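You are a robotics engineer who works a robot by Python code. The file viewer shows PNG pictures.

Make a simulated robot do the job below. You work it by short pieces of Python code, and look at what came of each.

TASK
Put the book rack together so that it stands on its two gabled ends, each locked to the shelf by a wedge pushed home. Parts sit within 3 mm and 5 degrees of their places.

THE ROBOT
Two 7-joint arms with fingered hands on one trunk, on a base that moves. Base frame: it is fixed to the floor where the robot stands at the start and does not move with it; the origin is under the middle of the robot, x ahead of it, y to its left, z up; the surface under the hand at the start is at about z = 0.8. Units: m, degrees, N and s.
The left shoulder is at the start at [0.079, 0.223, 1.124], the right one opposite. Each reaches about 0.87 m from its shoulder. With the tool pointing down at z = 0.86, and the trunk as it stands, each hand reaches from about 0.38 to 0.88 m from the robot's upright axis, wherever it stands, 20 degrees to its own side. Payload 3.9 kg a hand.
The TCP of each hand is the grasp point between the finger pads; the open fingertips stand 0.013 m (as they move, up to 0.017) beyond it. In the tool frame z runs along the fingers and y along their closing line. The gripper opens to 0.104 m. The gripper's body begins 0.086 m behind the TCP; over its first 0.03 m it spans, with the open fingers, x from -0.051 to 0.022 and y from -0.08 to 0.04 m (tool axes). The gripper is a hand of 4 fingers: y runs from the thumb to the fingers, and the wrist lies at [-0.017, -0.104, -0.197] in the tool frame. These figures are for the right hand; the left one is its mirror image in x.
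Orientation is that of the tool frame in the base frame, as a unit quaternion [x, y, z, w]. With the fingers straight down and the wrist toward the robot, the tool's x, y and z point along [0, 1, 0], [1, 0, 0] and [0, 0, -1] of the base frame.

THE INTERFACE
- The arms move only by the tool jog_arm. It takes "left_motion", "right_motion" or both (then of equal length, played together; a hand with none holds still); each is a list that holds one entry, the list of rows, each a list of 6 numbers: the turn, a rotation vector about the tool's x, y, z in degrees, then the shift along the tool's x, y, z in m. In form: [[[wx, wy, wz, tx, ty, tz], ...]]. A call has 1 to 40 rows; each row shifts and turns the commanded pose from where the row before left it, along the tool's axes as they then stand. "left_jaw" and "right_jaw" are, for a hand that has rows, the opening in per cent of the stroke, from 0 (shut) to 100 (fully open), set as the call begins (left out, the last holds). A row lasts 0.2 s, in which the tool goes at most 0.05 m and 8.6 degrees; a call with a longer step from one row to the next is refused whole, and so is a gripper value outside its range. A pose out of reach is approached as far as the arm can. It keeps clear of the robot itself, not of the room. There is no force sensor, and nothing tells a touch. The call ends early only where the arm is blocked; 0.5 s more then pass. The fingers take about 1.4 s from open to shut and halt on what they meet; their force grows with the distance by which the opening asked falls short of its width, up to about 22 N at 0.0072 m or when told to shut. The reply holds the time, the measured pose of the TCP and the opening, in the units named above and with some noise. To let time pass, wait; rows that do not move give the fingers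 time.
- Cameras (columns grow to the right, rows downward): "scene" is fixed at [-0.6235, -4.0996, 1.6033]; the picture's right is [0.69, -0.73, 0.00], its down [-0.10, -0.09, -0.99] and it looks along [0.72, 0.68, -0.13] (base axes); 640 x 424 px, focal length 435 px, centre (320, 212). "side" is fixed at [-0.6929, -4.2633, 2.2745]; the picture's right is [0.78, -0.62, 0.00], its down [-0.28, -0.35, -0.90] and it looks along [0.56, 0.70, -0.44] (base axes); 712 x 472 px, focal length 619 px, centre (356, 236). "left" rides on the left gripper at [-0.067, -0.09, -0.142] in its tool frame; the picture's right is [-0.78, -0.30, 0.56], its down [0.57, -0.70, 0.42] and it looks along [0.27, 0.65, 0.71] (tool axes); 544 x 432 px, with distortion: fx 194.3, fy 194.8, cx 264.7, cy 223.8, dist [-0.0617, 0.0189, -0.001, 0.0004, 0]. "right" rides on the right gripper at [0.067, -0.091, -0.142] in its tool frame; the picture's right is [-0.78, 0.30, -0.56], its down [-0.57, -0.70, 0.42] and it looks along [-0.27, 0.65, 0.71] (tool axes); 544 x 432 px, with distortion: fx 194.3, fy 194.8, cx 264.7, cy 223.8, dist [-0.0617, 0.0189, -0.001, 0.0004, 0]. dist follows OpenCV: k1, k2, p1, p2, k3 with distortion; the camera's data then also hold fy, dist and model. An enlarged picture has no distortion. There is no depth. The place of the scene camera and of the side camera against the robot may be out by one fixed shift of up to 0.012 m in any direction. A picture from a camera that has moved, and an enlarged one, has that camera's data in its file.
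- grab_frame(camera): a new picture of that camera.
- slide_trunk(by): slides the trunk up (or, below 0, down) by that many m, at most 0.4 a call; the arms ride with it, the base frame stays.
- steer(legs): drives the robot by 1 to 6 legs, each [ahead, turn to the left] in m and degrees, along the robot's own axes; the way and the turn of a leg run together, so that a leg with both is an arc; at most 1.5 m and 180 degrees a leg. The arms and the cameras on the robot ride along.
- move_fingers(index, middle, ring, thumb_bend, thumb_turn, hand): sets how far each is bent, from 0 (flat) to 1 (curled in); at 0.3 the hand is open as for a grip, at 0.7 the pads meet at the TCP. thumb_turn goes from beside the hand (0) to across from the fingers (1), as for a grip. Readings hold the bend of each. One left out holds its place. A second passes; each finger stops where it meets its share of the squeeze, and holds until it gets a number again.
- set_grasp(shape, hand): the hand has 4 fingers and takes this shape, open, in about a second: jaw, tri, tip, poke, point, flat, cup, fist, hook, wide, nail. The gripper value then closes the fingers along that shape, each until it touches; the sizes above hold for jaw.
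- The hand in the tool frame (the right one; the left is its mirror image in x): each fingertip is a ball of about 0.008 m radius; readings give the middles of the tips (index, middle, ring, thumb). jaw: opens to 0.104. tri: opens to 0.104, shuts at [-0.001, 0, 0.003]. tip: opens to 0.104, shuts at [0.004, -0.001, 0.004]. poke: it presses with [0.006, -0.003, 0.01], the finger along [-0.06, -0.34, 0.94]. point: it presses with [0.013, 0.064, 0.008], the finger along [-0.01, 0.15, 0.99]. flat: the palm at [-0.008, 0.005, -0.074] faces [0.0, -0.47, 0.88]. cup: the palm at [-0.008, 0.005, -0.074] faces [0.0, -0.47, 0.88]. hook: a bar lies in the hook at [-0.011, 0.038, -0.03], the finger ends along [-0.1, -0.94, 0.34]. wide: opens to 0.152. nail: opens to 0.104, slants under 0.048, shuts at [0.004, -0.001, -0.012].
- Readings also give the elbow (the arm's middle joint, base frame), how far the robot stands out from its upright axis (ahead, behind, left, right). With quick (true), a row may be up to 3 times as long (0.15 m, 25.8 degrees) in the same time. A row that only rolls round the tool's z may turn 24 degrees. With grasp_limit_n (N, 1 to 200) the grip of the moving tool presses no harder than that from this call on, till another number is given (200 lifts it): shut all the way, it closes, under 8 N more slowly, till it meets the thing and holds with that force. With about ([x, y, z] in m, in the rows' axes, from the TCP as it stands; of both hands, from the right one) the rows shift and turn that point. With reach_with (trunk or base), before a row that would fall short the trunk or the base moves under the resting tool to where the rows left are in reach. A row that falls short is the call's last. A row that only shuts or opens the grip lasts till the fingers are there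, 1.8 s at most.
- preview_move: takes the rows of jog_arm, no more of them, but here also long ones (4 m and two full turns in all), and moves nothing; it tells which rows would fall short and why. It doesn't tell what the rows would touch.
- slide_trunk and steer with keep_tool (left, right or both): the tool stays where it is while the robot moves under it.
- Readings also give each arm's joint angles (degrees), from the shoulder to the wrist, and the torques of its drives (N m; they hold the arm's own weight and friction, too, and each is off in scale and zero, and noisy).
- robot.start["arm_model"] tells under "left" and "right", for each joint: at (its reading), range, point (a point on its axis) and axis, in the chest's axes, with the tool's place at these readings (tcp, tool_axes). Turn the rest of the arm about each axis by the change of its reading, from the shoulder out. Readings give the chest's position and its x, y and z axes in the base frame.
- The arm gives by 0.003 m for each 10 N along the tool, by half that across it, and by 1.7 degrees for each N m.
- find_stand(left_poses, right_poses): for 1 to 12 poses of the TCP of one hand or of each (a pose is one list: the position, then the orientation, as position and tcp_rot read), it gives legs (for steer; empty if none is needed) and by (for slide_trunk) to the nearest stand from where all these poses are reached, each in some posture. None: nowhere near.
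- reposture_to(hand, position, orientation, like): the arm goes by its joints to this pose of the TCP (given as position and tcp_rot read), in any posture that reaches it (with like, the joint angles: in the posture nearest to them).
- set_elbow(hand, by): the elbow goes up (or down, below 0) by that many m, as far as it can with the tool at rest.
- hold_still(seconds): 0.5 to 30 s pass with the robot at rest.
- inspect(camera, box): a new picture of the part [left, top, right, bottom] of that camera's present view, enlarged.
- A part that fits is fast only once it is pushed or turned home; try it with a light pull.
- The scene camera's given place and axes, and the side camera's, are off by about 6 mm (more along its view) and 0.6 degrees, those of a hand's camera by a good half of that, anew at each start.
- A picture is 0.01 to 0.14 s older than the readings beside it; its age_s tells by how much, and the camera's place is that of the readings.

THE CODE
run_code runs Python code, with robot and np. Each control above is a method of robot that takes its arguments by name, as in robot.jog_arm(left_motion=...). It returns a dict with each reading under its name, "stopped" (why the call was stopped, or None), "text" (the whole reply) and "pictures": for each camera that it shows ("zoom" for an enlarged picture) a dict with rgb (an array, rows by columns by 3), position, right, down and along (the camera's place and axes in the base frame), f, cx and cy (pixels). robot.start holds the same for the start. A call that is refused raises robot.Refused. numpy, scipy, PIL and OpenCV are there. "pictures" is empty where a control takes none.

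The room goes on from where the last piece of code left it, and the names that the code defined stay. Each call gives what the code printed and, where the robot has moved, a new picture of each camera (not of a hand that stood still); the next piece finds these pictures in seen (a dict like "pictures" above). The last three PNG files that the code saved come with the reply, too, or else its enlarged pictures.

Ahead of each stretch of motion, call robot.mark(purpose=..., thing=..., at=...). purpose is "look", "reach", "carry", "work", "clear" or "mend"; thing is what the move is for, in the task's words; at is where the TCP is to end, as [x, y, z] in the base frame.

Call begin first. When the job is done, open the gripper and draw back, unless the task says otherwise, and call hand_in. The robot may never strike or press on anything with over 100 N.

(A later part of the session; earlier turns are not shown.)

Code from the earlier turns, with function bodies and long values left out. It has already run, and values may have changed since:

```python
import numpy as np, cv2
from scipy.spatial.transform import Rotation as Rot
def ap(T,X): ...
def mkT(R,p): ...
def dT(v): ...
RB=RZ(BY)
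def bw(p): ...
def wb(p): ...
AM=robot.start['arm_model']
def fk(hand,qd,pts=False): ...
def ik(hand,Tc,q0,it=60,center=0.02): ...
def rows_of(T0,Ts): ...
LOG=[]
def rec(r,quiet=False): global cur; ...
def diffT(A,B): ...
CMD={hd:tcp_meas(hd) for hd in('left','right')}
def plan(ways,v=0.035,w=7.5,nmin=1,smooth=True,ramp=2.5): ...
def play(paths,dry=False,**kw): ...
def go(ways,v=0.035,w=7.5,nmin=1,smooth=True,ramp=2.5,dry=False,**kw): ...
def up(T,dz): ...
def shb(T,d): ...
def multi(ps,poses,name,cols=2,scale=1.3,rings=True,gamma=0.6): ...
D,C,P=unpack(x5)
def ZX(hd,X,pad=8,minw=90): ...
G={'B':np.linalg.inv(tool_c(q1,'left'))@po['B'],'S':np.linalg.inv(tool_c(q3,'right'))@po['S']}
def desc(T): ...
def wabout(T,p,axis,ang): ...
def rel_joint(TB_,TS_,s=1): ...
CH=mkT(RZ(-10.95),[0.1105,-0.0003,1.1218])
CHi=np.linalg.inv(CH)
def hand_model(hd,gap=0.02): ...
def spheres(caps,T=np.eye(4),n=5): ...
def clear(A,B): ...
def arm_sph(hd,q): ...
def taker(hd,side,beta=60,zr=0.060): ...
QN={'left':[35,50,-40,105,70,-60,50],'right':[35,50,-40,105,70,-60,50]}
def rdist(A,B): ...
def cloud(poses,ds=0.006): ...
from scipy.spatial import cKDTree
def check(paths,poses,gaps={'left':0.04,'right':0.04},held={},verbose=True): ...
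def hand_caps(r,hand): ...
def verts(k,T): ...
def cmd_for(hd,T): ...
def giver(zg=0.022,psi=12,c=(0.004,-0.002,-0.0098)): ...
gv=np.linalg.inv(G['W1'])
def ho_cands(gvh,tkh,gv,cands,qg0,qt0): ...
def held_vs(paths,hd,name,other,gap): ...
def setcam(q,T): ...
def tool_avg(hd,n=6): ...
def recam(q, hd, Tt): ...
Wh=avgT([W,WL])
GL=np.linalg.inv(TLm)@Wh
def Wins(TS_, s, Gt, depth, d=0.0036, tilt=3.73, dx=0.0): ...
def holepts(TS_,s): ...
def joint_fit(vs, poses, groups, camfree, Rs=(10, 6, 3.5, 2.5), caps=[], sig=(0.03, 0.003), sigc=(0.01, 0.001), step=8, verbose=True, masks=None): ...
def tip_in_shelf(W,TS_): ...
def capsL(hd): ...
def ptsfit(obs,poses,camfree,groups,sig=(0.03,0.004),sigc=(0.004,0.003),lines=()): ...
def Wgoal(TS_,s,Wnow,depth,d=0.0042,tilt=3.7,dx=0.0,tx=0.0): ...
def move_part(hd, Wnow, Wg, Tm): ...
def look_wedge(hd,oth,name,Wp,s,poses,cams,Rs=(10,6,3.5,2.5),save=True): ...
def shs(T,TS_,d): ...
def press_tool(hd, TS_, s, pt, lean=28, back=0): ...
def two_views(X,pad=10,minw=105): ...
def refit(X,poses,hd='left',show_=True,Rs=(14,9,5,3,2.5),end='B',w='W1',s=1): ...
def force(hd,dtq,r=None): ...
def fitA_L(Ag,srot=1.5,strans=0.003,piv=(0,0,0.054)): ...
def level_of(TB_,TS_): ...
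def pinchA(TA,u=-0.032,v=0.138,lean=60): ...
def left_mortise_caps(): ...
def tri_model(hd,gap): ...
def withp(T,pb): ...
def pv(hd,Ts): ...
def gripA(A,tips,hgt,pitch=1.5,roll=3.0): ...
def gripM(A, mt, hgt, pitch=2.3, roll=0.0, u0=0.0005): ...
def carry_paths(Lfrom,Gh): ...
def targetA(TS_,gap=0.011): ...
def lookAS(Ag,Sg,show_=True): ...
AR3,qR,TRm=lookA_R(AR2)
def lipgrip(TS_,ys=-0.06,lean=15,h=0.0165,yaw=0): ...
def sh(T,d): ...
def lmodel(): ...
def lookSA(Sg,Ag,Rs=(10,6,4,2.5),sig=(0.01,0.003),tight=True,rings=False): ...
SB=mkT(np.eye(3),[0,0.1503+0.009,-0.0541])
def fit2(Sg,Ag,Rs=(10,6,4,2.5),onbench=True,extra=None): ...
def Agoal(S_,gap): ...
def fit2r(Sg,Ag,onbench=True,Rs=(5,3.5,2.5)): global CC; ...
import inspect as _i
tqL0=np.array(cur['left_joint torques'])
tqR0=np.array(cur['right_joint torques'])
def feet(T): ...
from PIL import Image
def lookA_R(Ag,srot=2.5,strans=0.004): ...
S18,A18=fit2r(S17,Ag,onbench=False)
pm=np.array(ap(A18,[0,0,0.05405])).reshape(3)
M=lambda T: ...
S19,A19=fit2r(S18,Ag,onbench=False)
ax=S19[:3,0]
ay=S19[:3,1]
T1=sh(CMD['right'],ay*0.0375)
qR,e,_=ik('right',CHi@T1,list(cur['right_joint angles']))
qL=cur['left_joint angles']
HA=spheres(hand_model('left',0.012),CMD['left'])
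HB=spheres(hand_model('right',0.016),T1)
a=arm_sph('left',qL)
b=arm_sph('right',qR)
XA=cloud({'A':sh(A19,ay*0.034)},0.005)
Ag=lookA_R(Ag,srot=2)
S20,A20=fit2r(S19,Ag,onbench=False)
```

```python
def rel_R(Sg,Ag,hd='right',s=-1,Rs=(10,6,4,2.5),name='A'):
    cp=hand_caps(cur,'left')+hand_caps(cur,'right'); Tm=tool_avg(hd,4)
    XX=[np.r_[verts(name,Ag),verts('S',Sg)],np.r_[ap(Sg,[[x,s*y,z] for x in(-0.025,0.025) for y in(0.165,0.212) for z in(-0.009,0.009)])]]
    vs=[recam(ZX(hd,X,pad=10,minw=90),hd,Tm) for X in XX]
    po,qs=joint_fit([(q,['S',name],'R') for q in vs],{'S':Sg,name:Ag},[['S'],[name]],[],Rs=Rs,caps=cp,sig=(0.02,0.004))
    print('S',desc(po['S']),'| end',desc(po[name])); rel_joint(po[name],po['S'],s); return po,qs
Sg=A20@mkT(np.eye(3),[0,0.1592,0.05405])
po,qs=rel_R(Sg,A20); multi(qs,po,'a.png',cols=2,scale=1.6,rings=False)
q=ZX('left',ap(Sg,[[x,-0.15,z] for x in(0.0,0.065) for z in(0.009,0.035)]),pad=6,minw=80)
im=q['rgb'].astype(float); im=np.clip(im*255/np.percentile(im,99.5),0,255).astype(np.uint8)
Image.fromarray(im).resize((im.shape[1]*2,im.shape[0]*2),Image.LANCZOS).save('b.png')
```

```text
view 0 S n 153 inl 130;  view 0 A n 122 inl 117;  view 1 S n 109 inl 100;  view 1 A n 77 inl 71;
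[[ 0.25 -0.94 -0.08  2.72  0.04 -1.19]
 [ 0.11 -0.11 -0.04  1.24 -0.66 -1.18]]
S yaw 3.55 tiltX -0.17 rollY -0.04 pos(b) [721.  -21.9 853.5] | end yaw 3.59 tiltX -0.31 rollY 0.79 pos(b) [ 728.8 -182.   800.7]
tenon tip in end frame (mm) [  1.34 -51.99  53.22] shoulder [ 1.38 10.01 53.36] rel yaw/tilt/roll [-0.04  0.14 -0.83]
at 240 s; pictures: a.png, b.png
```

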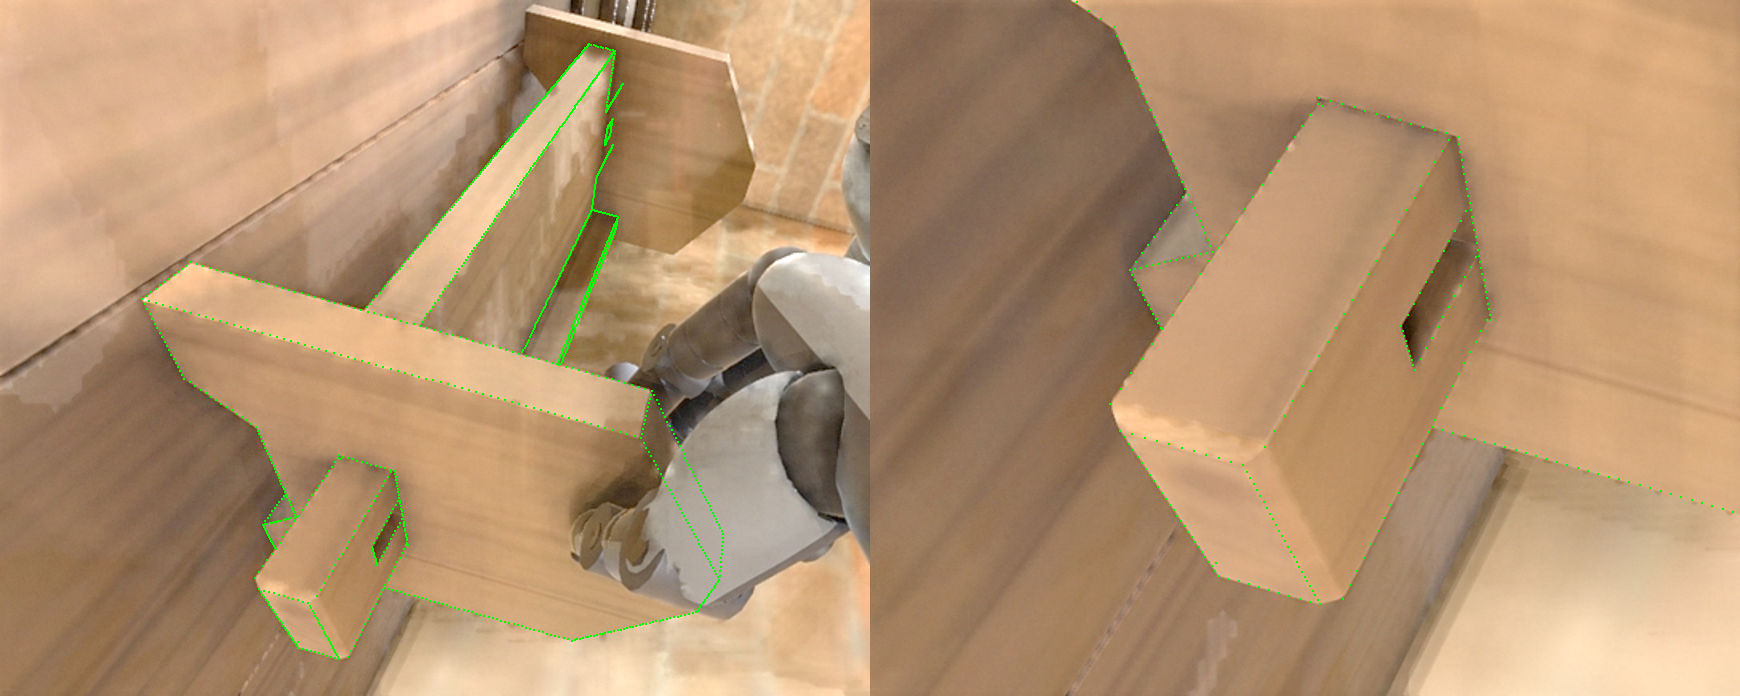

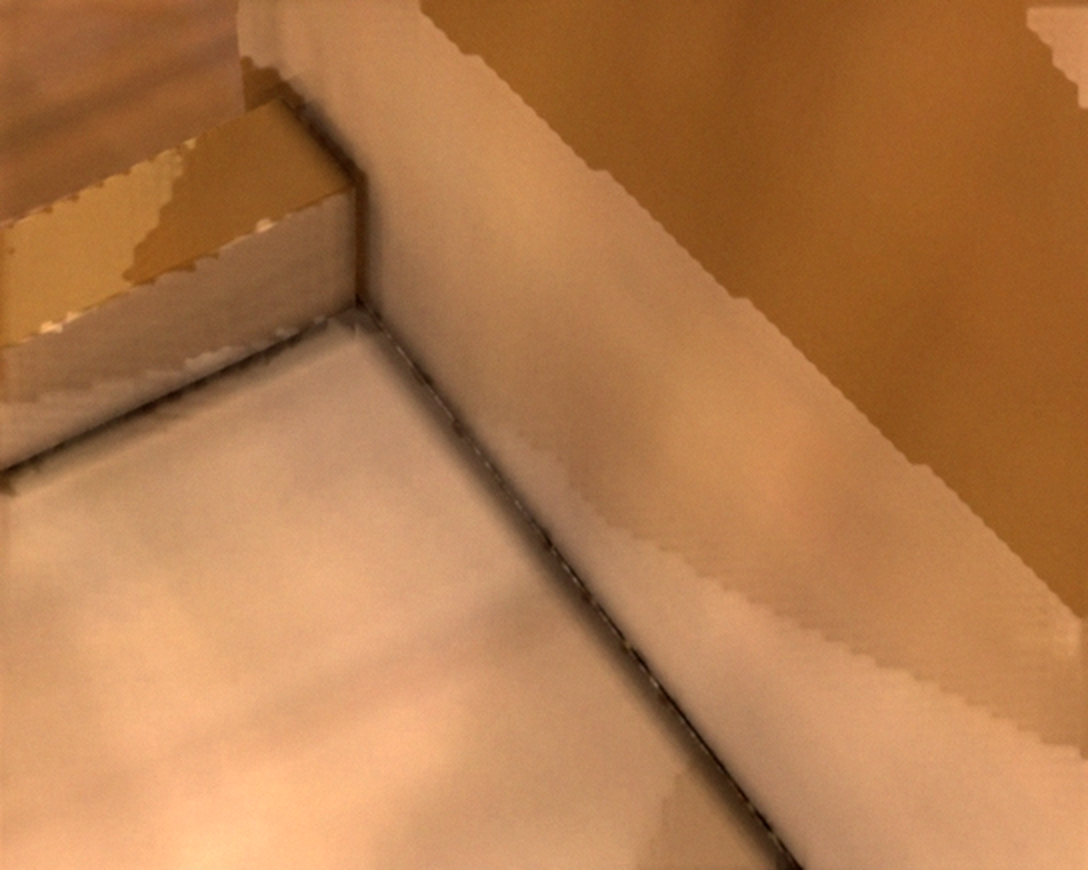

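```python
S21,A21=po['S'],po['A']
for i,l in enumerate(LOG):
    if 100<l['clock']<185:
        print(i,l['clock'],'L',np.round(wb(l['left_position'])*1000).astype(int).tolist(),np.round(l['left_joint angles']).astype(int).tolist(),l['left_gripper_width'],'R',np.round(wb(l['right_position'])*1000).astype(int).tolist(),np.round(l['right_joint angles']).astype(int).tolist(),l['right_gripper_width'])
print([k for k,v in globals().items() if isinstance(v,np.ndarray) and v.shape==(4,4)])
print(desc(P['W2']), np.round(RB.T@P['W2'][:3,:3],2), G.keys(), QN)
for hd in('left','right'): print(hd,[j['range'] for j in robot.start['arm_model'][hd]['joints']] if 'joints' in robot.start['arm_model'][hd] else robot.start['arm_model'][hd].keys())
```

```text
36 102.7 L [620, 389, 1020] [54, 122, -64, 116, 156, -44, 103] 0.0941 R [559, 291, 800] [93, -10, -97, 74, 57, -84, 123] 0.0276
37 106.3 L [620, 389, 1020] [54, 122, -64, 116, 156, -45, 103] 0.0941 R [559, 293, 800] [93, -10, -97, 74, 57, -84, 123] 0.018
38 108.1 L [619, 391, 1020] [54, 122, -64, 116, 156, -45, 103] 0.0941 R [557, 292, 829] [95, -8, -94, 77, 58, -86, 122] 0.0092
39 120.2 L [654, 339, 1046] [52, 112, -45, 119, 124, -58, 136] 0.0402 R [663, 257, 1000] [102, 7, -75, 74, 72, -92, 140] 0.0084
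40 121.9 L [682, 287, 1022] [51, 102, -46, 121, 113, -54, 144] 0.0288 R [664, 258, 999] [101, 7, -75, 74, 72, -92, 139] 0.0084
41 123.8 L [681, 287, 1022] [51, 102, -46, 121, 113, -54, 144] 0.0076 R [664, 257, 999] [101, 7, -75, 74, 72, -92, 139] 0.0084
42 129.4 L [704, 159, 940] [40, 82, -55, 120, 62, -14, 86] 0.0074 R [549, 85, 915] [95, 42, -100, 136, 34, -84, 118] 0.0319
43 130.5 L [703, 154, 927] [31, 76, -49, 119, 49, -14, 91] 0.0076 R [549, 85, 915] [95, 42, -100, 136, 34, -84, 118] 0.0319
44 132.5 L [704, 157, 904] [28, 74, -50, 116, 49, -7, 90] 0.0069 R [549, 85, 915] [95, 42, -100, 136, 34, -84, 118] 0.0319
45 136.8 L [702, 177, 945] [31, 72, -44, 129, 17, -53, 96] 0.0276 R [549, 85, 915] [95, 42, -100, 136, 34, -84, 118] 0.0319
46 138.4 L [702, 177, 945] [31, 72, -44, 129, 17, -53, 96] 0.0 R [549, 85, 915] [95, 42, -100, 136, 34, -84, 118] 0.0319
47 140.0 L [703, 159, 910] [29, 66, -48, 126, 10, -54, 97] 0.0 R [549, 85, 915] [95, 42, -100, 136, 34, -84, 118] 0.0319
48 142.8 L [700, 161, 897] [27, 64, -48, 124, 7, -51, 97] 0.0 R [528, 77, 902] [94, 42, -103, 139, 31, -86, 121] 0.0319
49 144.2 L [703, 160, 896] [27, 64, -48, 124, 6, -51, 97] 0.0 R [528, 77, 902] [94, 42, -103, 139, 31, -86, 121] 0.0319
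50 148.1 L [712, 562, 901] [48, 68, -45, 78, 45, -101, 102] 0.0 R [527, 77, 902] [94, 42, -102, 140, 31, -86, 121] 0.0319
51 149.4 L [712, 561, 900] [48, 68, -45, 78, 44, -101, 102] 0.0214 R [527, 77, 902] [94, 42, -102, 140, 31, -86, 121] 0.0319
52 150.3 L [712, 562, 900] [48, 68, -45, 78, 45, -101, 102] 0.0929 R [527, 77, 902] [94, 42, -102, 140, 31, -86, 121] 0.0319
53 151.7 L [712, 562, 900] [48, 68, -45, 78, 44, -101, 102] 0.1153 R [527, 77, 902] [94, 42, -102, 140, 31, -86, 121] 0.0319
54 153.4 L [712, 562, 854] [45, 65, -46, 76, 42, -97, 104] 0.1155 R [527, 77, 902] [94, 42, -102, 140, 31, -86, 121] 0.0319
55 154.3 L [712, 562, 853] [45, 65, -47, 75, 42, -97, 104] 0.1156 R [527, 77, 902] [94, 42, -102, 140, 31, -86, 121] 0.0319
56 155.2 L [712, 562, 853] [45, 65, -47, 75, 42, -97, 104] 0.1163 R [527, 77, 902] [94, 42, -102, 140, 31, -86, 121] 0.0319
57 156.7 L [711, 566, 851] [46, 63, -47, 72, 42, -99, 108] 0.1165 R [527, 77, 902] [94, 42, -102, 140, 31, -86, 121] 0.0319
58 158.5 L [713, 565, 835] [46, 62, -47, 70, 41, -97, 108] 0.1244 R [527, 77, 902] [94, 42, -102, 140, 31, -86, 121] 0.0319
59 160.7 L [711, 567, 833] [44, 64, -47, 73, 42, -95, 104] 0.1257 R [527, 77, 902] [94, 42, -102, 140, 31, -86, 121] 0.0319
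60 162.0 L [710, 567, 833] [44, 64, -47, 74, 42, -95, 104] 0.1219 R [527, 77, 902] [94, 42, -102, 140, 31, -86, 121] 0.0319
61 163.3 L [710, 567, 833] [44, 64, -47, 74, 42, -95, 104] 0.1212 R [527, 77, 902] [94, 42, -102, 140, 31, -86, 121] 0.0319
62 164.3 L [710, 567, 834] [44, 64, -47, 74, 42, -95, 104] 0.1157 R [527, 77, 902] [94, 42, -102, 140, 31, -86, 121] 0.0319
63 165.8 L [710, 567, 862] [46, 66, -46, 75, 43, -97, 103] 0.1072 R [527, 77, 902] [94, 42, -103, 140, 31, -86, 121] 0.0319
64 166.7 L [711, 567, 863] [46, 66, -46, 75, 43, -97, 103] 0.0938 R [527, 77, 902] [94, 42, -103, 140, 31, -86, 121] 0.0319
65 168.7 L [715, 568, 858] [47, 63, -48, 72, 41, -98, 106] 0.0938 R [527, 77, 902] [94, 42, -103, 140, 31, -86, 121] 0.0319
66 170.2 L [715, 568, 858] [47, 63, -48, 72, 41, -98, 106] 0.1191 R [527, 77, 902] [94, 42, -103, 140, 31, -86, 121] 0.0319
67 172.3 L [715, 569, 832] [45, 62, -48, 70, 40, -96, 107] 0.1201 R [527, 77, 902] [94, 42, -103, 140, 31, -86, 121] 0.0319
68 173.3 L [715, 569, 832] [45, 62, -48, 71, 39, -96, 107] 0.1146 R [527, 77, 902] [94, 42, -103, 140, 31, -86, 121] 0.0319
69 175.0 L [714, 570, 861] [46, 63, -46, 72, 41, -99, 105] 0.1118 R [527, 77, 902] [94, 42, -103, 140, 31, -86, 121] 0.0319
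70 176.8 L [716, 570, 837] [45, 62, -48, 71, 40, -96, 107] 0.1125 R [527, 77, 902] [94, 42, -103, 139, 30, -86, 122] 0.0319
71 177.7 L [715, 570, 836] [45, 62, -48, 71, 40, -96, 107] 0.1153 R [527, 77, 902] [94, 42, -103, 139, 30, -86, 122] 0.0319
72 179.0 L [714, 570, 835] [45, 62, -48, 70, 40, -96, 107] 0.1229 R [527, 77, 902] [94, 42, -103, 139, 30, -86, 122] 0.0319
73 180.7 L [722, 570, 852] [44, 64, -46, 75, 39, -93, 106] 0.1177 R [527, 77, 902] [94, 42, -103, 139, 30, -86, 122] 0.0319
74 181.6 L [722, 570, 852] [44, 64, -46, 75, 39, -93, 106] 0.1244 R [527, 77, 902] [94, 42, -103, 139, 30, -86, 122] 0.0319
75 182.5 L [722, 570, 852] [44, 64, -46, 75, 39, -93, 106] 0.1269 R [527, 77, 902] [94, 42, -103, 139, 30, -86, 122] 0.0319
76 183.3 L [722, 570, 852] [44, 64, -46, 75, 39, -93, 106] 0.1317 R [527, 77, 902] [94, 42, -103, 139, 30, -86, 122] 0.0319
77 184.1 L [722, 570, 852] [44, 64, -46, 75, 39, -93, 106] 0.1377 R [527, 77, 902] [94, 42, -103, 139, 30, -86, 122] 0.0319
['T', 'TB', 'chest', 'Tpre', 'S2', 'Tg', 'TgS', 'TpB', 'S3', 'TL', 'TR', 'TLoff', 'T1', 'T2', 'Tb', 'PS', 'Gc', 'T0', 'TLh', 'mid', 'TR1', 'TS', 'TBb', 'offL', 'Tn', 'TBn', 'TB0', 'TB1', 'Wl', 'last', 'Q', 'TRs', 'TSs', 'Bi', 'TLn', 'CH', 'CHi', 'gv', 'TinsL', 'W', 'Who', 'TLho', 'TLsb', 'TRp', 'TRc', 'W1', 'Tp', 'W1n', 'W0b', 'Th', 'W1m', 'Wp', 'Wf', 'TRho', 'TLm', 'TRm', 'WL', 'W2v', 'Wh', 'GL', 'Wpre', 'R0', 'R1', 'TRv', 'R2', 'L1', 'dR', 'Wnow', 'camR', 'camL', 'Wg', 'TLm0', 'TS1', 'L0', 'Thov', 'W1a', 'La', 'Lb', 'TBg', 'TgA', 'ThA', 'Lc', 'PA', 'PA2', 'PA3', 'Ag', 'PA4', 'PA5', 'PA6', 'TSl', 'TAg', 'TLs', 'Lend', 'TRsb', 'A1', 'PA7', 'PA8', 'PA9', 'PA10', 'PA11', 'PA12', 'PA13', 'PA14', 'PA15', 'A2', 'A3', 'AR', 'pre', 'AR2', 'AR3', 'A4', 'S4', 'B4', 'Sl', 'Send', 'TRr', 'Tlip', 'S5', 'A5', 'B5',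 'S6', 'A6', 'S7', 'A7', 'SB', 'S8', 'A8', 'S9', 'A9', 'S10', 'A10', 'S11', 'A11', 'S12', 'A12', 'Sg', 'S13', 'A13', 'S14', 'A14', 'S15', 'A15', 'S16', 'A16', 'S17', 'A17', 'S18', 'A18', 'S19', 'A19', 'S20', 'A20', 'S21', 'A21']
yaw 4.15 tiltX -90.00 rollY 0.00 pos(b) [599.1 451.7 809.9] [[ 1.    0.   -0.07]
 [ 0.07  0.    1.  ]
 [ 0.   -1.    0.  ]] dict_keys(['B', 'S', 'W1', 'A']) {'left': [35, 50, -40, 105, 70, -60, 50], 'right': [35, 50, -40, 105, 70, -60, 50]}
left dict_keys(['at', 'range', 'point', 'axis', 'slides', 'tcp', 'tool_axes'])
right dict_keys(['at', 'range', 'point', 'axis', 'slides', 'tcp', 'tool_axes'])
at 240 s; pictures: none, as the robot has not moved
```

```python
print(robot.start['arm_model']['right']['range'])
def showT(n,T): print(n,'p',np.round(wb(T[:3,3])*1000,1),'x',np.round(RB.T@T[:3,0],2),'y',np.round(RB.T@T[:3,1],2),'z',np.round(RB.T@T[:3,2],2))
for n in['Who','Wh','TRho','TLho','TLsb','TRp','TinsL','TRv','Wf','W1m','W1a']: showT(n,globals()[n])
showT('CMD L',CMD['left']); showT('CMD R',CMD['right']); showT('W2',P['W2'])
print('giver'); print(np.round(giver(),4)); print('gv',np.round(gv,4)); print('taker R',np.round(taker('right',1,zr=0.059),4)); print('taker L',np.round(taker('left',1,zr=0.059),4)); print('GL',np.round(np.linalg.inv(GL),4))
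print('held by R (tool in wedge frame) at handover', np.round(np.linalg.inv(Wh)@TRm,4))
```

```text
[[-66.0, 170.0], [-23.0, 147.0], [-147.0, 147.0], [2.0, 144.0], [-164.0, 164.0], [-115.0, 115.0], [-172.0, 172.0]]
Who p [ 650.  240. 1000.] x [ 0.85 -0.48 -0.24] y [-0.02  0.42 -0.91] z [0.53 0.77 0.34]
Wh p [ 652.5  240.4 1001.2] x [ 0.85 -0.49 -0.2 ] y [ 0.02  0.4  -0.92] z [0.53 0.77 0.35]
TRho p [660.9 257.4 999.8] x [0.73 0.62 0.29] y [ 0.68 -0.68 -0.27] z [ 0.03  0.4  -0.92]
TLho p [ 683.   289.3 1023.1] x [-0.88 -0.42 -0.2 ] y [ 0.02  0.4  -0.92] z [ 0.47 -0.81 -0.34]
TLsb p [ 653.2  337.5 1045. ] x [-0.88 -0.43 -0.18] y [-0.02  0.42 -0.91] z [ 0.47 -0.8  -0.38]
TRp p [ 701.3 -245.1  935.5] x [-0.5  -0.04 -0.87] y [-0.08  1.    0.  ] z [ 0.86  0.07 -0.5 ]
TinsL p [705.7 148.2 928.1] x [-0.05  0.6  -0.8 ] y [ 1.    0.08 -0.01] z [ 0.06 -0.8  -0.6 ]
TRv p [550.  85. 915.] x [-0.14  0.99  0.  ] y [0.97 0.14 0.21] z [ 0.21  0.03 -0.98]
Wf p [ 651.3  241.  1000.4] x [ 0.85 -0.49 -0.2 ] y [ 0.02  0.4  -0.92] z [0.53 0.77 0.35]
W1m p [556.7 273.9 807.6] x [ 1.    0.01 -0.03] y [-0.03  0.02 -1.  ] z [-0.01  1.    0.02]
W1a p [703.5 157.  815.2] x [ 0.11 -0.99 -0.06] y [ 0.99  0.11 -0.03] z [ 0.04 -0.06  1.  ]
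CMD L p [780.8 -88.2 879.1] x [-0.08  0.96 -0.26] y [ 1.    0.08 -0.  ] z [ 0.02 -0.26 -0.97]
CMD R p [ 692.5 -177.8  936.2] x [-0.45  0.03 -0.89] y [-0.12  0.99  0.09] z [ 0.89  0.15 -0.44]
W2 p [599.1 451.7 809.9] x [1.   0.07 0.  ] y [ 0.  0. -1.] z [-0.07  1.    0.  ]
giver
[[ 0.2079  0.9781  0.      0.0011]
 [ 0.      0.      1.      0.0098]
 [ 0.9781 -0.2079  0.      0.0177]
 [ 0.      0.      0.      1.    ]]
gv [[ 0.3747  0.9248 -0.0655 -0.109 ]
 [ 0.0265  0.0599  0.9978 -0.0487]
 [ 0.9268 -0.3756 -0.0021  0.1338]
 [ 0.      0.      0.      1.    ]]
taker R [[-0.5     0.     -0.866   0.0025]
 [ 0.      1.      0.      0.    ]
 [ 0.866   0.     -0.5     0.0616]
 [ 0.      0.      0.      1.    ]]
taker L [[-0.5     0.      0.866  -0.0025]
 [ 0.      1.      0.      0.    ]
 [-0.866   0.     -0.5     0.0616]
 [ 0.      0.      0.      1.    ]]
GL [[-0.503   0.0001  0.8643 -0.0025]
 [-0.0013  1.     -0.0009 -0.0012]
 [-0.8643 -0.0016 -0.503   0.0601]
 [ 0.      0.      0.      1.    ]]
held by R (tool in wedge frame) at handover [[-0.2322 -0.5605  0.795   0.2933]
 [ 0.7688  0.3949  0.5029 -0.1316]
 [-0.5958  0.728   0.3392 -0.3729]
 [ 0.      0.      0.      1.    ]]
at 240 s; pictures: none, as the robot has not moved
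```

```python
MX=np.diag([-1,1,1,1.])
def giverL(zg=0.022,psi=12,c=(0.004,-0.002,-0.0098)): return MX@giver(zg,psi,c)@MX
print('R nail tips',LOG[38]['right_fingertips'],LOG[36]['right_fingertips'])
rng=np.random.default_rng(1); lim=np.array(AM['left']['range'])
def sols(hd,T,n=40,seed=0,q0s=()):
    rng=np.random.default_rng(seed); out=[]
    for k in range(n+len(q0s)):
        q0=q0s[k] if k<len(q0s) else rng.uniform(lim[:,0]*0.8,lim[:,1]*0.8)
        q,e,el=ik(hd,CHi@T,list(q0),it=50)
        if e<1e-3 and not any(np.abs(q-o[0]).max()<20 for o in out):
            m=np.minimum(q-lim[:,0],lim[:,1]-q).min(); out.append((q,m,wb((CH@np.r_[el,1])[:3])))
    out.sort(key=lambda o:-o[1])
    for q,m,el in out: print('  ',np.round(q).astype(int).tolist(),'margin %.0f'%m,'elbow',np.round(el,2))
    return out
for psi in(12,0):
    Tp2=P['W2']@giverL(psi=psi); showT('pick',Tp2); o_=sols('left',Tp2,q0s=[cur['left_joint angles']])
print('now',cur['left_joint angles'],wb(cur['left_elbow']))
```

```text
R nail tips [[0.0087, 0.01, -0.0119], [-0.0109, -0.003, -0.0569], [-0.031, -0.0044, -0.064], [0.0008, -0.0154, -0.0123]] [[0.0093, 0.0202, -0.0119], [-0.0111, -0.0032, -0.0457], [-0.0303, -0.0073, -0.0543], [-0.0002, -0.0214, -0.0131]]
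pick p [596.7 469.2 800.1] x [ 0.28 -0.96  0.  ] y [-0.96 -0.28  0.  ] z [ 0.  0. -1.]
   [87, 7, 119, 72, 65, 102, -48] margin 13 elbow [0.49 0.22 1.1 ]
   [65, 69, -89, 50, -67, 104, 7] margin 11 elbow [0.38 0.46 1.11]
   [62, 71, -75, 73, 112, -105, -150] margin 10 elbow [0.37 0.47 1.11]
   [78, 5, 109, 50, -98, -110, 152] margin 5 elbow [0.48 0.23 1.06]
pick p [595.8 469.5 800.1] x [ 0.07 -1.    0.  ] y [-1.   -0.07  0.  ] z [ 0.  0. -1.]
   [88, 4, 119, 76, 61, 96, -58] margin 19 elbow [0.49 0.2  1.11]
   [76, 69, -108, 55, -63, 99, -3] margin 16 elbow [0.39 0.46 1.14]
   [65, 69, -86, 54, -75, 106, -1] margin 9 elbow [0.38 0.47 1.11]
   [63, 71, -77, 77, 107, -106, -158] margin 9 elbow [0.37 0.47 1.12]
   [77, 1, 106, 54, -101, -107, 140] margin 8 elbow [0.47 0.21 1.05]
now [79.0, 24.9, -80.5, 79.9, 46.2, -60.7, 93.0] [0.4858 0.2616 1.0931]
at 240 s; pictures: none, as the robot has not moved
```

```python
import time
SA=mkT(np.eye(3),[0,-0.1592,-0.05405])
RACK={'S':S21,'A':S21@SA,'B':S21@SB}; tree=cKDTree(cloud(RACK))
GR0=np.linalg.inv(taker('right',1,zr=0.059))
TinsR,WinsR=Wins(S21,-1,GR0,-0.014,d=0.013); showT('TinsR',TinsR)
qins=sols('right',TinsR,n=6,q0s=[[31,76,-49,119,49,-14,91]])
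qI,_,_=ik('right',CHi@TinsR,[31,76,-49,119,49,-14,91]); qRn=np.array(cur['right_joint angles']); qP=np.array([65,69,-89,50,-67,104,7.])
gvL=giverL(); tkR=taker('right',1,zr=0.059); Tp2=P['W2']@gvL
def mg(q): return np.minimum(q-lim[:,0],lim[:,1]-q).min()
Rs=Rot.random(30000,random_state=2).as_matrix()
c1=np.degrees(Rot.from_matrix(Tp2[:3,:3].T@Rs@gvL[:3,:3]).magnitude()); c2=np.degrees(Rot.from_matrix(TinsR[:3,:3].T@Rs@tkR[:3,:3]).magnitude()); c3=np.degrees(Rot.from_matrix(CMD['right'][:3,:3].T@Rs@tkR[:3,:3]).magnitude())
idx=np.where((c2<100))[0]; print(len(idx),(c1+c2).min())
rng=np.random.default_rng(0); out=[]; t0=time.time()
HL=hand_model('left',.012); HR=tri_model('right',.03)
while time.time()-t0<100:
    i=rng.choice(idx); W=mkT(Rs[i],bw([rng.uniform(0.55,0.75),rng.uniform(-0.25,0.15),rng.uniform(1.0,1.2)]))
    qg,eg,_=ik('left',CHi@W@gvL,[70,50,-75,80,-100,90,-50],it=22)
    if eg>1e-3 or mg(qg)<12 or qg[5]<15: continue
    qt,et,_=ik('right',CHi@W@tkR,list(qI),it=22)
    if et>1e-3 or mg(qt)<12: continue
    A_=spheres(HL,W@gvL); B_=spheres(HR,W@tkR); a=arm_sph('left',qg); b=arm_sph('right',qt)
    cl=min(clear(a,b)[0],clear(a,B_)[0],clear(A_,b)[0]); ck=min((tree.query(X[0])[0]-X[1]).min() for X in(A_,B_,a,b))
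    if cl<0.03 or ck<0.05: continue
    out.append((c1[i]+c2[i]+0.5*c3[i]-2*min(mg(qg),mg(qt),25),W,qg,qt,c1[i],c2[i],c3[i],cl,ck))
out.sort(key=lambda o:o[0]); print(len(out))
for o in out[:12]:
    W=o[1]; print('turns %.0f %.0f %.0f'%o[4:7],'p',np.round(wb(W[:3,3]),2),'head',np.round(RB.T@W[:3,2],2),'giver z',np.round(RB.T@W[:3,1],2),'qg',np.round(o[2]).astype(int).tolist(),'qt',np.round(o[3]).astype(int).tolist(),'cl %.3f %.3f'%o[7:9])
```

```text
TinsR p [ 732.8 -213.8  938.4] x [-0.03  0.44  0.9 ] y [1.   0.06 0.  ] z [-0.06  0.89 -0.45]
   [71, 84, -102, 92, 26, 34, 129] margin 43 elbow [ 0.33 -0.46  1.16]
   [51, 82, -76, 88, 6, 34, 143] margin 29 elbow [ 0.31 -0.46  1.12]
   [98, 1, 125, 80, -33, -106, -40] margin 9 elbow [ 0.48 -0.13  1.15]
7286 122.45566470922486
37
turns 122 47 143 p [0.72 0.1  1.1 ] head [0.28 0.42 0.87] giver z [ 0.86 -0.51 -0.03] qg [84, 69, -63, 118, -138, 72, 20] qt [141, 37, -115, 97, 96, -52, 128] cl 0.043 0.064
turns 148 26 145 p [ 0.74 -0.16  1.12] head [-0.28 -0.24  0.93] giver z [ 0.94 -0.26  0.21] qg [123, -6, -107, 57, -143, 98, 24] qt [89, 104, -83, 123, 131, 3, 49] cl 0.043 0.116
turns 127 55 154 p [0.68 0.11 1.13] head [0.42 0.3  0.86] giver z [ 0.73 -0.67 -0.12] qg [79, 81, -53, 122, -119, 63, 0] qt [143, 35, -108, 93, 105, -66, 135] cl 0.043 0.095
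turns 121 76 123 p [0.7  0.06 1.18] head [0.27 0.82 0.5 ] giver z [ 0.83 -0.47  0.32] qg [75, 71, -48, 123, -136, 61, 43] qt [152, 18, -120, 80, 107, -75, 104] cl 0.043 0.138
turns 129 68 120 p [0.71 0.14 1.17] head [0.08 0.78 0.63] giver z [ 0.81 -0.42  0.42] qg [63, 80, -42, 128, -150, 57, 43] qt [135, 19, -98, 80, 76, -84, 117] cl 0.043 0.122
turns 151 29 154 p [ 0.74 -0.09  1.14] head [-0.22 -0.44  0.87] giver z [ 0.97 -0.21  0.13] qg [128, 5, -111, 74, -141, 103, 19] qt [79, 96, -73, 123, 129, 9, 58] cl 0.043 0.131
turns 142 35 173 p [ 0.71 -0.14  1.07] head [ 0.18 -0.54  0.82] giver z [ 0.95 -0.1  -0.28] qg [125, -4, -104, 60, -128, 101, -3] qt [81, 100, -97, 116, 43, 22, 154] cl 0.043 0.092
turns 133 52 174 p [0.67 0.03 1.12] head [ 0.46 -0.12  0.88] giver z [ 0.66 -0.62 -0.43] qg [99, 61, -69, 113, -120, 81, -11] qt [152, 60, -127, 117, 104, -39, 147] cl 0.043 0.108
turns 152 39 157 p [ 0.73 -0.15  1.17] head [-0.12 -0.15  0.98] giver z [ 0.82 -0.58  0.01] qg [122, 21, -93, 85, -147, 83, 16] qt [73, 101, -60, 130, 43, -33, 148] cl 0.043 0.179
turns 139 64 171 p [0.63 0.13 1.2 ] head [0.46 0.02 0.89] giver z [ 0.53 -0.81 -0.26] qg [79, 92, -44, 121, -93, 60, -33] qt [145, 40, -98, 94, 107, -79, 153] cl 0.043 0.171
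turns 120 98 134 p [ 0.66 -0.05  1.02] head [0.6  0.76 0.24] giver z [ 0.69 -0.64  0.33] qg [45, 49, -43, 120, -148, 43, 37] qt [138, 16, -124, 92, 104, -88, 119] cl 0.043 0.081
turns 131 75 153 p [ 0.59 -0.11  1.07] head [0.54 0.43 0.72] giver z [ 0.57 -0.82  0.06] qg [83, 46, -62, 123, -141, 68, 31] qt [145, 64, -116, 130, 93, -82, 143] cl 0.043 0.096
at 240 s; pictures: none, as the robot has not moved
```

```python
qI=np.array([51,82,-76,88,6,34,143.])
def ho_cost(W,qg0,qt0):
    qg,eg,_=ik('left',CHi@W@gvL,list(qg0),it=16); qt,et,_=ik('right',CHi@W@tkR,list(qt0),it=16)
    if max(eg,et)>1.5e-3: return 1e4,qg,qt,None
    A_=spheres(HL,W@gvL); B_=spheres(HR,W@tkR); a=arm_sph('left',qg); b=arm_sph('right',qt)
    cl=min(clear(a,b)[0],clear(a,B_)[0],clear(A_,b)[0]); ck=min((tree.query(X[0])[0]-X[1]).min() for X in(A_,B_,a,b))
    a1=rdist(Tp2,W@gvL); a2=rdist(TinsR,W@tkR); a3=rdist(CMD['right'],W@tkR)
    d=np.linalg.norm(W[:3,3]-Tp2[:3,3])+np.linalg.norm(W[:3,3]-TinsR[:3,3])*1.5
    c=a1+a2+0.5*a3+150*d-4*min(mg(qg),25)-4*min(mg(qt),25)+3000*max(0,0.04-cl)+3000*max(0,0.07-ck)+3*max(0,22-abs(qt[5]))
    return c,qg,qt,(a1,a2,a3,cl,ck)
print(rdist(Tp2,TinsR))
best=[]
for k in(0,1,5,6,11):
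    W,qg,qt=out[k][1:4]; c,qg,qt,inf=ho_cost(W,qg,qt); t0=time.time()
    while time.time()-t0<18:
        Wn=W@dT(np.r_[rng.normal(0,0.06,3),rng.normal(0,0.012,3)]); cn,qgn,qtn,infn=ho_cost(Wn,qg,qt)
        if cn<c: W,c,qg,qt,inf=Wn,cn,qgn,qtn,infn
    best.append((c,W,qg,qt)); print('c %.0f'%c,np.round(inf,3),'p',np.round(wb(W[:3,3]),3),'head',np.round(RB.T@W[:3,2],2),'giver z',np.round(RB.T@W[:3,1],2),'qg',np.round(qg).astype(int).tolist(),'qt',np.round(qt).astype(int).tolist())
```

```text
169.31844358467592
c 149 [100.465  28.101 130.529   0.044   0.074] p [0.716 0.17  1.075] head [0.11 0.4  0.91] giver z [ 0.98  0.09 -0.16] qg [123, 54, -109, 105, -117, 90, 46] qt [96, 34, -64, 86, 81, -62, 87]
c 164 [121.757   4.731 145.312   0.044   0.069] p [ 0.763 -0.054  1.029] head [ 0.07 -0.11  0.99] giver z [ 1.    0.07 -0.06] qg [119, -4, -118, 52, -115, 97, 28] qt [108, 74, -123, 98, 36, 23, 146]
c 195 [136.762  14.369 142.855   0.044   0.069] p [ 0.757 -0.014  1.002] head [-0.15 -0.19  0.97] giver z [ 0.99 -0.1   0.14] qg [120, 0, -126, 71, -127, 97, 46] qt [108, 74, -113, 116, 136, 18, 45]
c 168 [123.438   4.991 145.383   0.044   0.07 ] p [ 0.755 -0.062  1.031] head [ 0.05 -0.13  0.99] giver z [ 1.    0.07 -0.04] qg [120, -5, -118, 52, -116, 99, 28] qt [106, 77, -119, 101, 36, 22, 144]
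c 120 [104.698  27.004 129.304   0.043   0.077] p [ 0.719 -0.069  1.002] head [0.07 0.39 0.92] giver z [ 0.99  0.04 -0.1 ] qg [122, 5, -111, 66, -106, 90, 54] qt [73, 71, -58, 113, 85, -52, 73]
at 240 s; pictures: none, as the robot has not moved
```

```python
Who2=best[4][1]; qgH,qtH=best[4][2:4]
dn=np.array([0,0,-0.0017])
L0=sh(CMD['left'],dn); R0=sh(CMD['right'],dn)
La=sh(L0,-L0[:3,2]*0.05); Lb=shb(La,[-0.03,0.06,0.11])
Ra=sh(R0,-R0[:3,2]*0.05); Rb=shb(Ra,[-0.025,-0.03,0.05])
sv=dict(CMD); CMD['left']=L0; CMD['right']=R0
pth=plan({'left':[La,Lb],'right':[Ra,Rb]},v=0.03); check(pth,RACK,gaps={'left':0.046,'right':0.044}); CMD.update(sv)
qLb,_,_=ik('left',CHi@Lb,list(cur['left_joint angles']),center=0); qRb,_,_=ik('right',CHi@Rb,list(cur['right_joint angles']),center=0)
Tpre2=up(Tp2,0.11) if False else sh(Tp2,np.array([0,0,0.11]))
o_=sols('left',Tpre2,n=4,q0s=[list(qP)])
q1,_,_=ik('left',CHi@Tpre2,list(qP))
Rs_=(np.r_[spheres(HR,Rb)[0],arm_sph('right',qRb)[0]],np.r_[spheres(HR,Rb)[1],arm_sph('right',qRb)[1]])
for u in np.linspace(0,1,11):
    q=qLb+(q1-qLb)*u; T=CH@fk('left',q); H=spheres(hand_model('left',0.1),T); a=arm_sph('left',q)
    print('%.1f'%u,np.round(wb(T[:3,3]),3),'z',np.round(RB.T@T[:3,2],1),'rack %.3f %.3f'%tuple((tree.query(X[0])[0]-X[1]).min() for X in(H,a)),'low %.3f'%(H[0][:,2]-H[1]).min(),'R',clear(H,Rs_)[0],clear(a,Rs_)[0])
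```

```text
L hand, arm, low [held, low] | R hand, arm, low [held, low] | between (mm)
[[  6  96  62   6 142 111  34]
 [ 14 106  78   6 150 114  44]
 [ 31 121 104   7 166 121  59]
 [ 53 136 129  15 182 126  78]
 [ 76 153 154  28 199 131  95]
 [ 98 171 177  41 215 135 110]
 [117 189 199  55 231 138 127]
 [128 200 211  63 240 138 138]
 [132 204 215  66 243 139 141]]
end q {'left': array([ 86.,  45., -69., 101.,  60., -74.,  87.]), 'right': array([-14.,  62.,  19., 140.,  95., -42., -89.])}
   [84, 77, -104, 58, -59, 110, 8] margin 5 elbow [0.37 0.47 1.19]
0.0 [ 0.75  -0.015  1.036] z [ 0.  -0.3 -1. ] rack 0.132 0.204 low 1.014 R 0.1565 0.2277
0.1 [ 0.814 -0.003  1.068] z [ 0.3 -0.3 -0.9] rack 0.141 0.192 low 1.037 R 0.2006 0.2562
0.2 [0.856 0.014 1.1  ] z [ 0.5 -0.3 -0.8] rack 0.148 0.182 low 1.055 R 0.2242 0.2881
0.3 [0.875 0.032 1.12 ] z [ 0.6 -0.3 -0.7] rack 0.157 0.175 low 1.068 R 0.2548 0.3219
0.4 [0.875 0.052 1.119] z [ 0.7 -0.3 -0.6] rack 0.127 0.170 low 1.071 R 0.2991 0.3313
0.5 [0.862 0.079 1.092] z [ 0.8 -0.3 -0.6] rack 0.105 0.171 low 1.057 R 0.2947 0.3314
0.6 [0.836 0.122 1.044] z [ 0.8 -0.3 -0.6] rack 0.100 0.181 low 1.026 R 0.2897 0.3314
0.7 [0.799 0.187 0.987] z [ 0.7 -0.3 -0.7] rack 0.008 0.200 low 0.960 R 0.32 0.3314
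0.8 [0.746 0.274 0.936] z [ 0.5 -0.2 -0.8] rack 0.055 0.228 low 0.903 R 0.3893 0.3314
0.9 [0.678 0.373 0.907] z [ 0.3 -0.1 -0.9] rack 0.136 0.265 low 0.879 R 0.487 0.3314
1.0 [0.597 0.469 0.91 ] z [-0. -0. -1.] rack 0.266 0.311 low 0.896 R 0.582 0.3314
at 240 s; pictures: none, as the robot has not moved
```

```python
Lb=shb(La,[-0.03,0.06,0.12]); Lc=withp(wabout(Lb,Lb[:3,3],[0,0,1],-25),[0.68,0.27,1.07])
Rb=shb(Ra,[-0.015,-0.05,0.06])
sv=dict(CMD); CMD['left']=L0; CMD['right']=R0
pth=plan({'left':[La,Lb,Lc],'right':[Ra,Rb]},v=0.04); check(pth,RACK,gaps={'left':0.046,'right':0.044}); CMD.update(sv)
qLb=np.array(cur['left_joint angles'],float)
for T in pth['left']: qLb,_,_=ik('left',CHi@T,list(qLb),it=10,center=0)
Tpre2=wabout(shb(Tp2,[0.0,0,0.10]),shb(Tp2,[0.0,0,0.10])[:3,3],RB[:,1],-10); showT('pre',Tpre2)
q1,e,_=ik('left',CHi@Tpre2,list(qP)); print(np.round(qLb),np.round(q1),e)
for u in np.linspace(0,1,11):
    q=qLb+(q1-qLb)*u; T=CH@fk('left',q); H=spheres(hand_model('left',0.1),T); a=arm_sph('left',q)
    print('%.1f'%u,np.round(wb(T[:3,3]),3),'z',np.round(RB.T@T[:3,2],1),'rack %.3f %.3f'%tuple((tree.query(X[0])[0]-X[1]).min() for X in(H,a)),'low %.3f'%(H[0][:,2]-H[1]).min(),'maxx %.2f'%(wb(H[0])[:,0].max()))
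```

```text
L hand, arm, low [held, low] | R hand, arm, low [held, low] | between (mm)
[[  9  98  64   6 141 110  36]
 [ 18 111  87   5 146 112  38]
 [ 48 133 123   6 154 116  55]
 [ 81 158 160   6 163 120  69]
 [115 185 194   9 173 123  86]
 [140 209 223  15 183 126 110]
 [119 220 232  23 192 129 141]
 [100 228 238  29 202 132 178]
 [ 83 235 242  35 211 134 218]
 [ 78 246 245  43 220 135 261]
 [ 81 261 247  50 229 136 298]
 [ 92 279 248  57 238 137 333]
 [111 302 249  64 246 137 333]
 [126 316 249  68 251 138 333]
 [132 321 249  70 253 138 333]]
end q {'left': array([ 66.,  93., -48., 113., 107., -59.,  23.]), 'right': array([-12.,  61.,  22., 136.,  99., -46., -92.])}
pre p [596.7 469.2 900.1] x [ 0.27 -0.96  0.05] y [-0.95 -0.28 -0.17] z [ 0.17  0.   -0.98]
[ 66.  93. -48. 113. 107. -59.  23.] [ 78.  85. -95.  69. -63. 101.  11.] 6.848318218431367e-16
Traceback (most recent call last):
  File "code155", line 11, in <module>
    print('%.1f'%u,np.round(wb(T[:3,3]),3),'z',np.round(RB.T@T[:3,2],1),'rack %.3f %.3f'%tuple((tree.query(X[0])[0]-X[1]).min() for X in(H,a)),'low %.3f'%(H[0][:,2]-H[1]).min(),'maxx %.2f'%(wb(H[0])[:,0].max()))
                                                                                                                                                                                              ~~^^^^^^
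  File "code11", line 5, in wb
    def wb(p): return RB.T@np.array(p,float)
                      ~~~~^~~~~~~~~~~~~~~~~~
ValueError: matmul: Input operand 1 has a mismatch in its core dimension 0, with gufunc signature (n?,k),(k,m?)->(n?,m?) (size 95 is different from 3)
at 240 s; pictures: none, as the robot has not moved
```

```python
def yawed(T,pb,ang): return withp(wabout(T,T[:3,3],[0,0,1],ang),pb)
Tpre2=wabout(shb(Tp2,[0.0,0,0.075]),shb(Tp2,[0.0,0,0.075])[:3,3],RB[:,1],-8)
Lb=yawed(La,wb(La[:3,3])+[-0.02,0.05,0.11],-15)
Lc=yawed(Tpre2,[0.69,0.20,1.07],100); Ld=yawed(Tpre2,[0.63,0.40,1.0],42)
sv=dict(CMD); CMD['left']=L0; CMD['right']=R0
pth=plan({'left':[La,Lb,Lc,Ld,Tpre2]},v=0.04,w=8); n=len(pth['left']); pr=plan({'right':[Ra,Rb]},v=0.025)['right']; pth['right']=pr+[pr[-1]]*(n-len(pr))
check(pth,RACK,gaps={'left':0.046,'right':0.044}); CMD.update(sv)
print(n,robot.preview_move(left_motion=[rows_of(CMD['left'],pth['left']+[Tp2])])['text'][:900])
```

```text
L hand, arm, low [held, low] | R hand, arm, low [held, low] | between (mm)
[[  9  98  64   5 143 111  36]
 [ 18 111  87   6 154 116  47]
 [ 49 131 124  10 175 124  72]
 [ 83 155 161  26 197 132  95]
 [117 181 196  41 218 137 120]
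 [138 199 218  57 238 139 152]
 [122 209 228  66 249 140 183]
 [100 219 235  70 253 140 205]
 [ 83 230 242  70 253 140 224]
 [ 78 244 246  70 253 140 245]
 [ 79 257 250  70 253 140 266]
 [ 79 270 251  70 253 140 288]
 [ 80 283 251  70 253 140 310]
 [ 82 294 249  70 253 140 332]
 [ 90 306 244  70 253 140 332]
 [102 316 236  70 253 140 333]
 [118 326 225  70 253 140 333]
 [136 334 213  70 253 140 333]
 [156 340 200  70 253 140 333]
 [176 344 187  70 253 140 333]
 [194 343 172  70 253 140 333]
 [208 340 154  70 253 140 334]
 [219 334 131  70 253 140 334]
 [233 325 106  70 253 140 334]
 [248 314  79  70 253 140 334]
 [258 308  62  70 253 140 334]
 [262 305  56  70 253 140 334]]
end q {'left': array([  52.,   81.,  -53.,   87.,  109., -109., -144.]), 'right': array([-12.,  62.,  22., 136., 100., -45., -92.])}
27 every row is in reach
left fingertips at the last pose, as now bent (base frame): [[0.666, 0.352, 0.797], [0.667, 0.333, 0.797], [0.669, 0.314, 0.801], [0.689, 0.346, 0.799]]
at 240 s; pictures: scene, side
```

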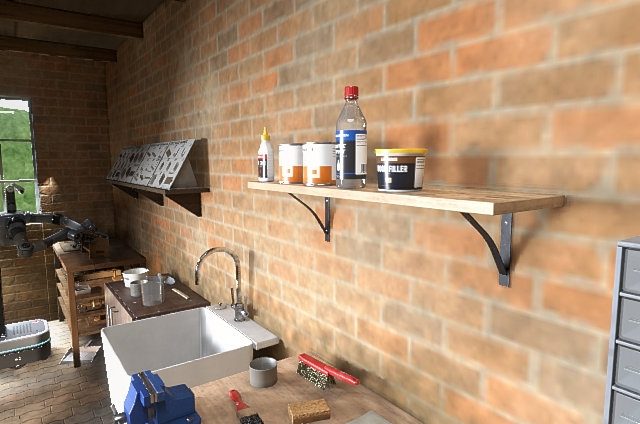

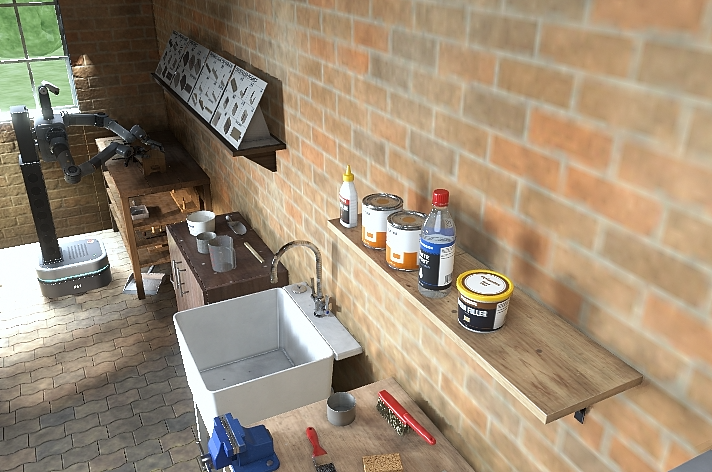

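```python
robot.mark(purpose='carry',thing='book rack (set on its two ends)',at=L0[:3,3].tolist())
r=play({'left':[sh(CMD['left'],dn/2),L0],'right':[sh(CMD['right'],dn/2),R0]})
robot.mark(purpose='clear',thing='book rack (let go)',at=L0[:3,3].tolist())
r=play({'left':[L0],'right':[R0]},left_jaw=45,right_jaw=48)
po,qs=rel_R(S21,A21); multi(qs,po,'a.png',cols=2,scale=1.6,rings=False); print('feet',feet(po['A']))
```

```text
t 240.4 rows 2 stopped None
  left meas-cmd (deg,mm bench) [ 0.16 -0.16  0.01  2.58 -1.41  1.65] q [78.9, 24.9, -80.5, 79.9, 46.1, -60.7, 93.1] w 0.0067
   tips [[-7.9, 8.0, 3.8], [11.4, 10.0, 3.7], [30.3, 9.7, 0.3], [-0.4, -13.2, 2.1]] tq [20.84, 4.04, 8.18, 2.9, -1.37, 0.76, 0.33]
  right meas-cmd (deg,mm bench) [-0.32  0.08 -0.08  1.76 -4.02  0.4 ] q [2.2, 58.4, -6.2, 127.0, 82.7, -35.3, -90.3] w 0.0121
   tips [[8.3, 13.0, 2.3], [-11.4, 14.2, 3.9], [-29.8, -3.8, -64.8], [-0.6, -16.3, 2.8]] tq [10.36, 6.49, 8.31, 7.06, -0.03, 1.61, 0.09]
t 242.0 rows 1 stopped None
  left meas-cmd (deg,mm bench) [ 0.19 -0.01  0.26  2.34 -1.87  2.5 ] q [78.9, 24.7, -80.5, 79.7, 46.1, -60.9, 93.3] w 0.0456
   tips [[-10.3, 32.4, 3.7], [11.7, 30.2, 4.1], [31.8, 31.0, -0.8], [-0.7, -31.4, 2.6]] tq [19.39, 5.66, 7.04, 2.3, -1.24, 0.44, 0.04]
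  right meas-cmd (deg,mm bench) [-0.1   0.1   0.1   1.15 -3.01  1.25] q [2.3, 58.2, -6.3, 126.8, 83.0, -35.2, -90.6] w 0.0485
   tips [[9.7, 32.0, 3.8], [-10.9, 32.7, 4.0], [-30.2, -6.9, -54.4], [-0.4, -33.6, 2.5]] tq [9.02, 8.5, 6.71, 4.43, -0.45, 0.88, 0.08]
  view 0 S n 154 inl 130;  view 0 A n 118 inl 114;  view 1 S n 109 inl 100;  view 1 A n 73 inl 70;
[[ 0.15  0.16 -0.06 -0.15  0.39  0.48]
 [ 0.27 -0.57 -0.05  0.4  -0.41  0.35]]
S yaw 3.49 tiltX -0.02 rollY 0.12 pos(b) [720.8 -21.5 854. ] | end yaw 3.54 tiltX -0.04 rollY 0.21 pos(b) [ 729.2 -182.4  801. ]
tenon tip in end frame (mm) [  1.14 -50.93  53.01] shoulder [ 1.19 11.07 53.03] rel yaw/tilt/roll [-0.05  0.02 -0.1 ]
feet [[1.8, 1.8], [1.3, 1.3]]
at 242 s; pictures: scene, right, left, side, a.png
```

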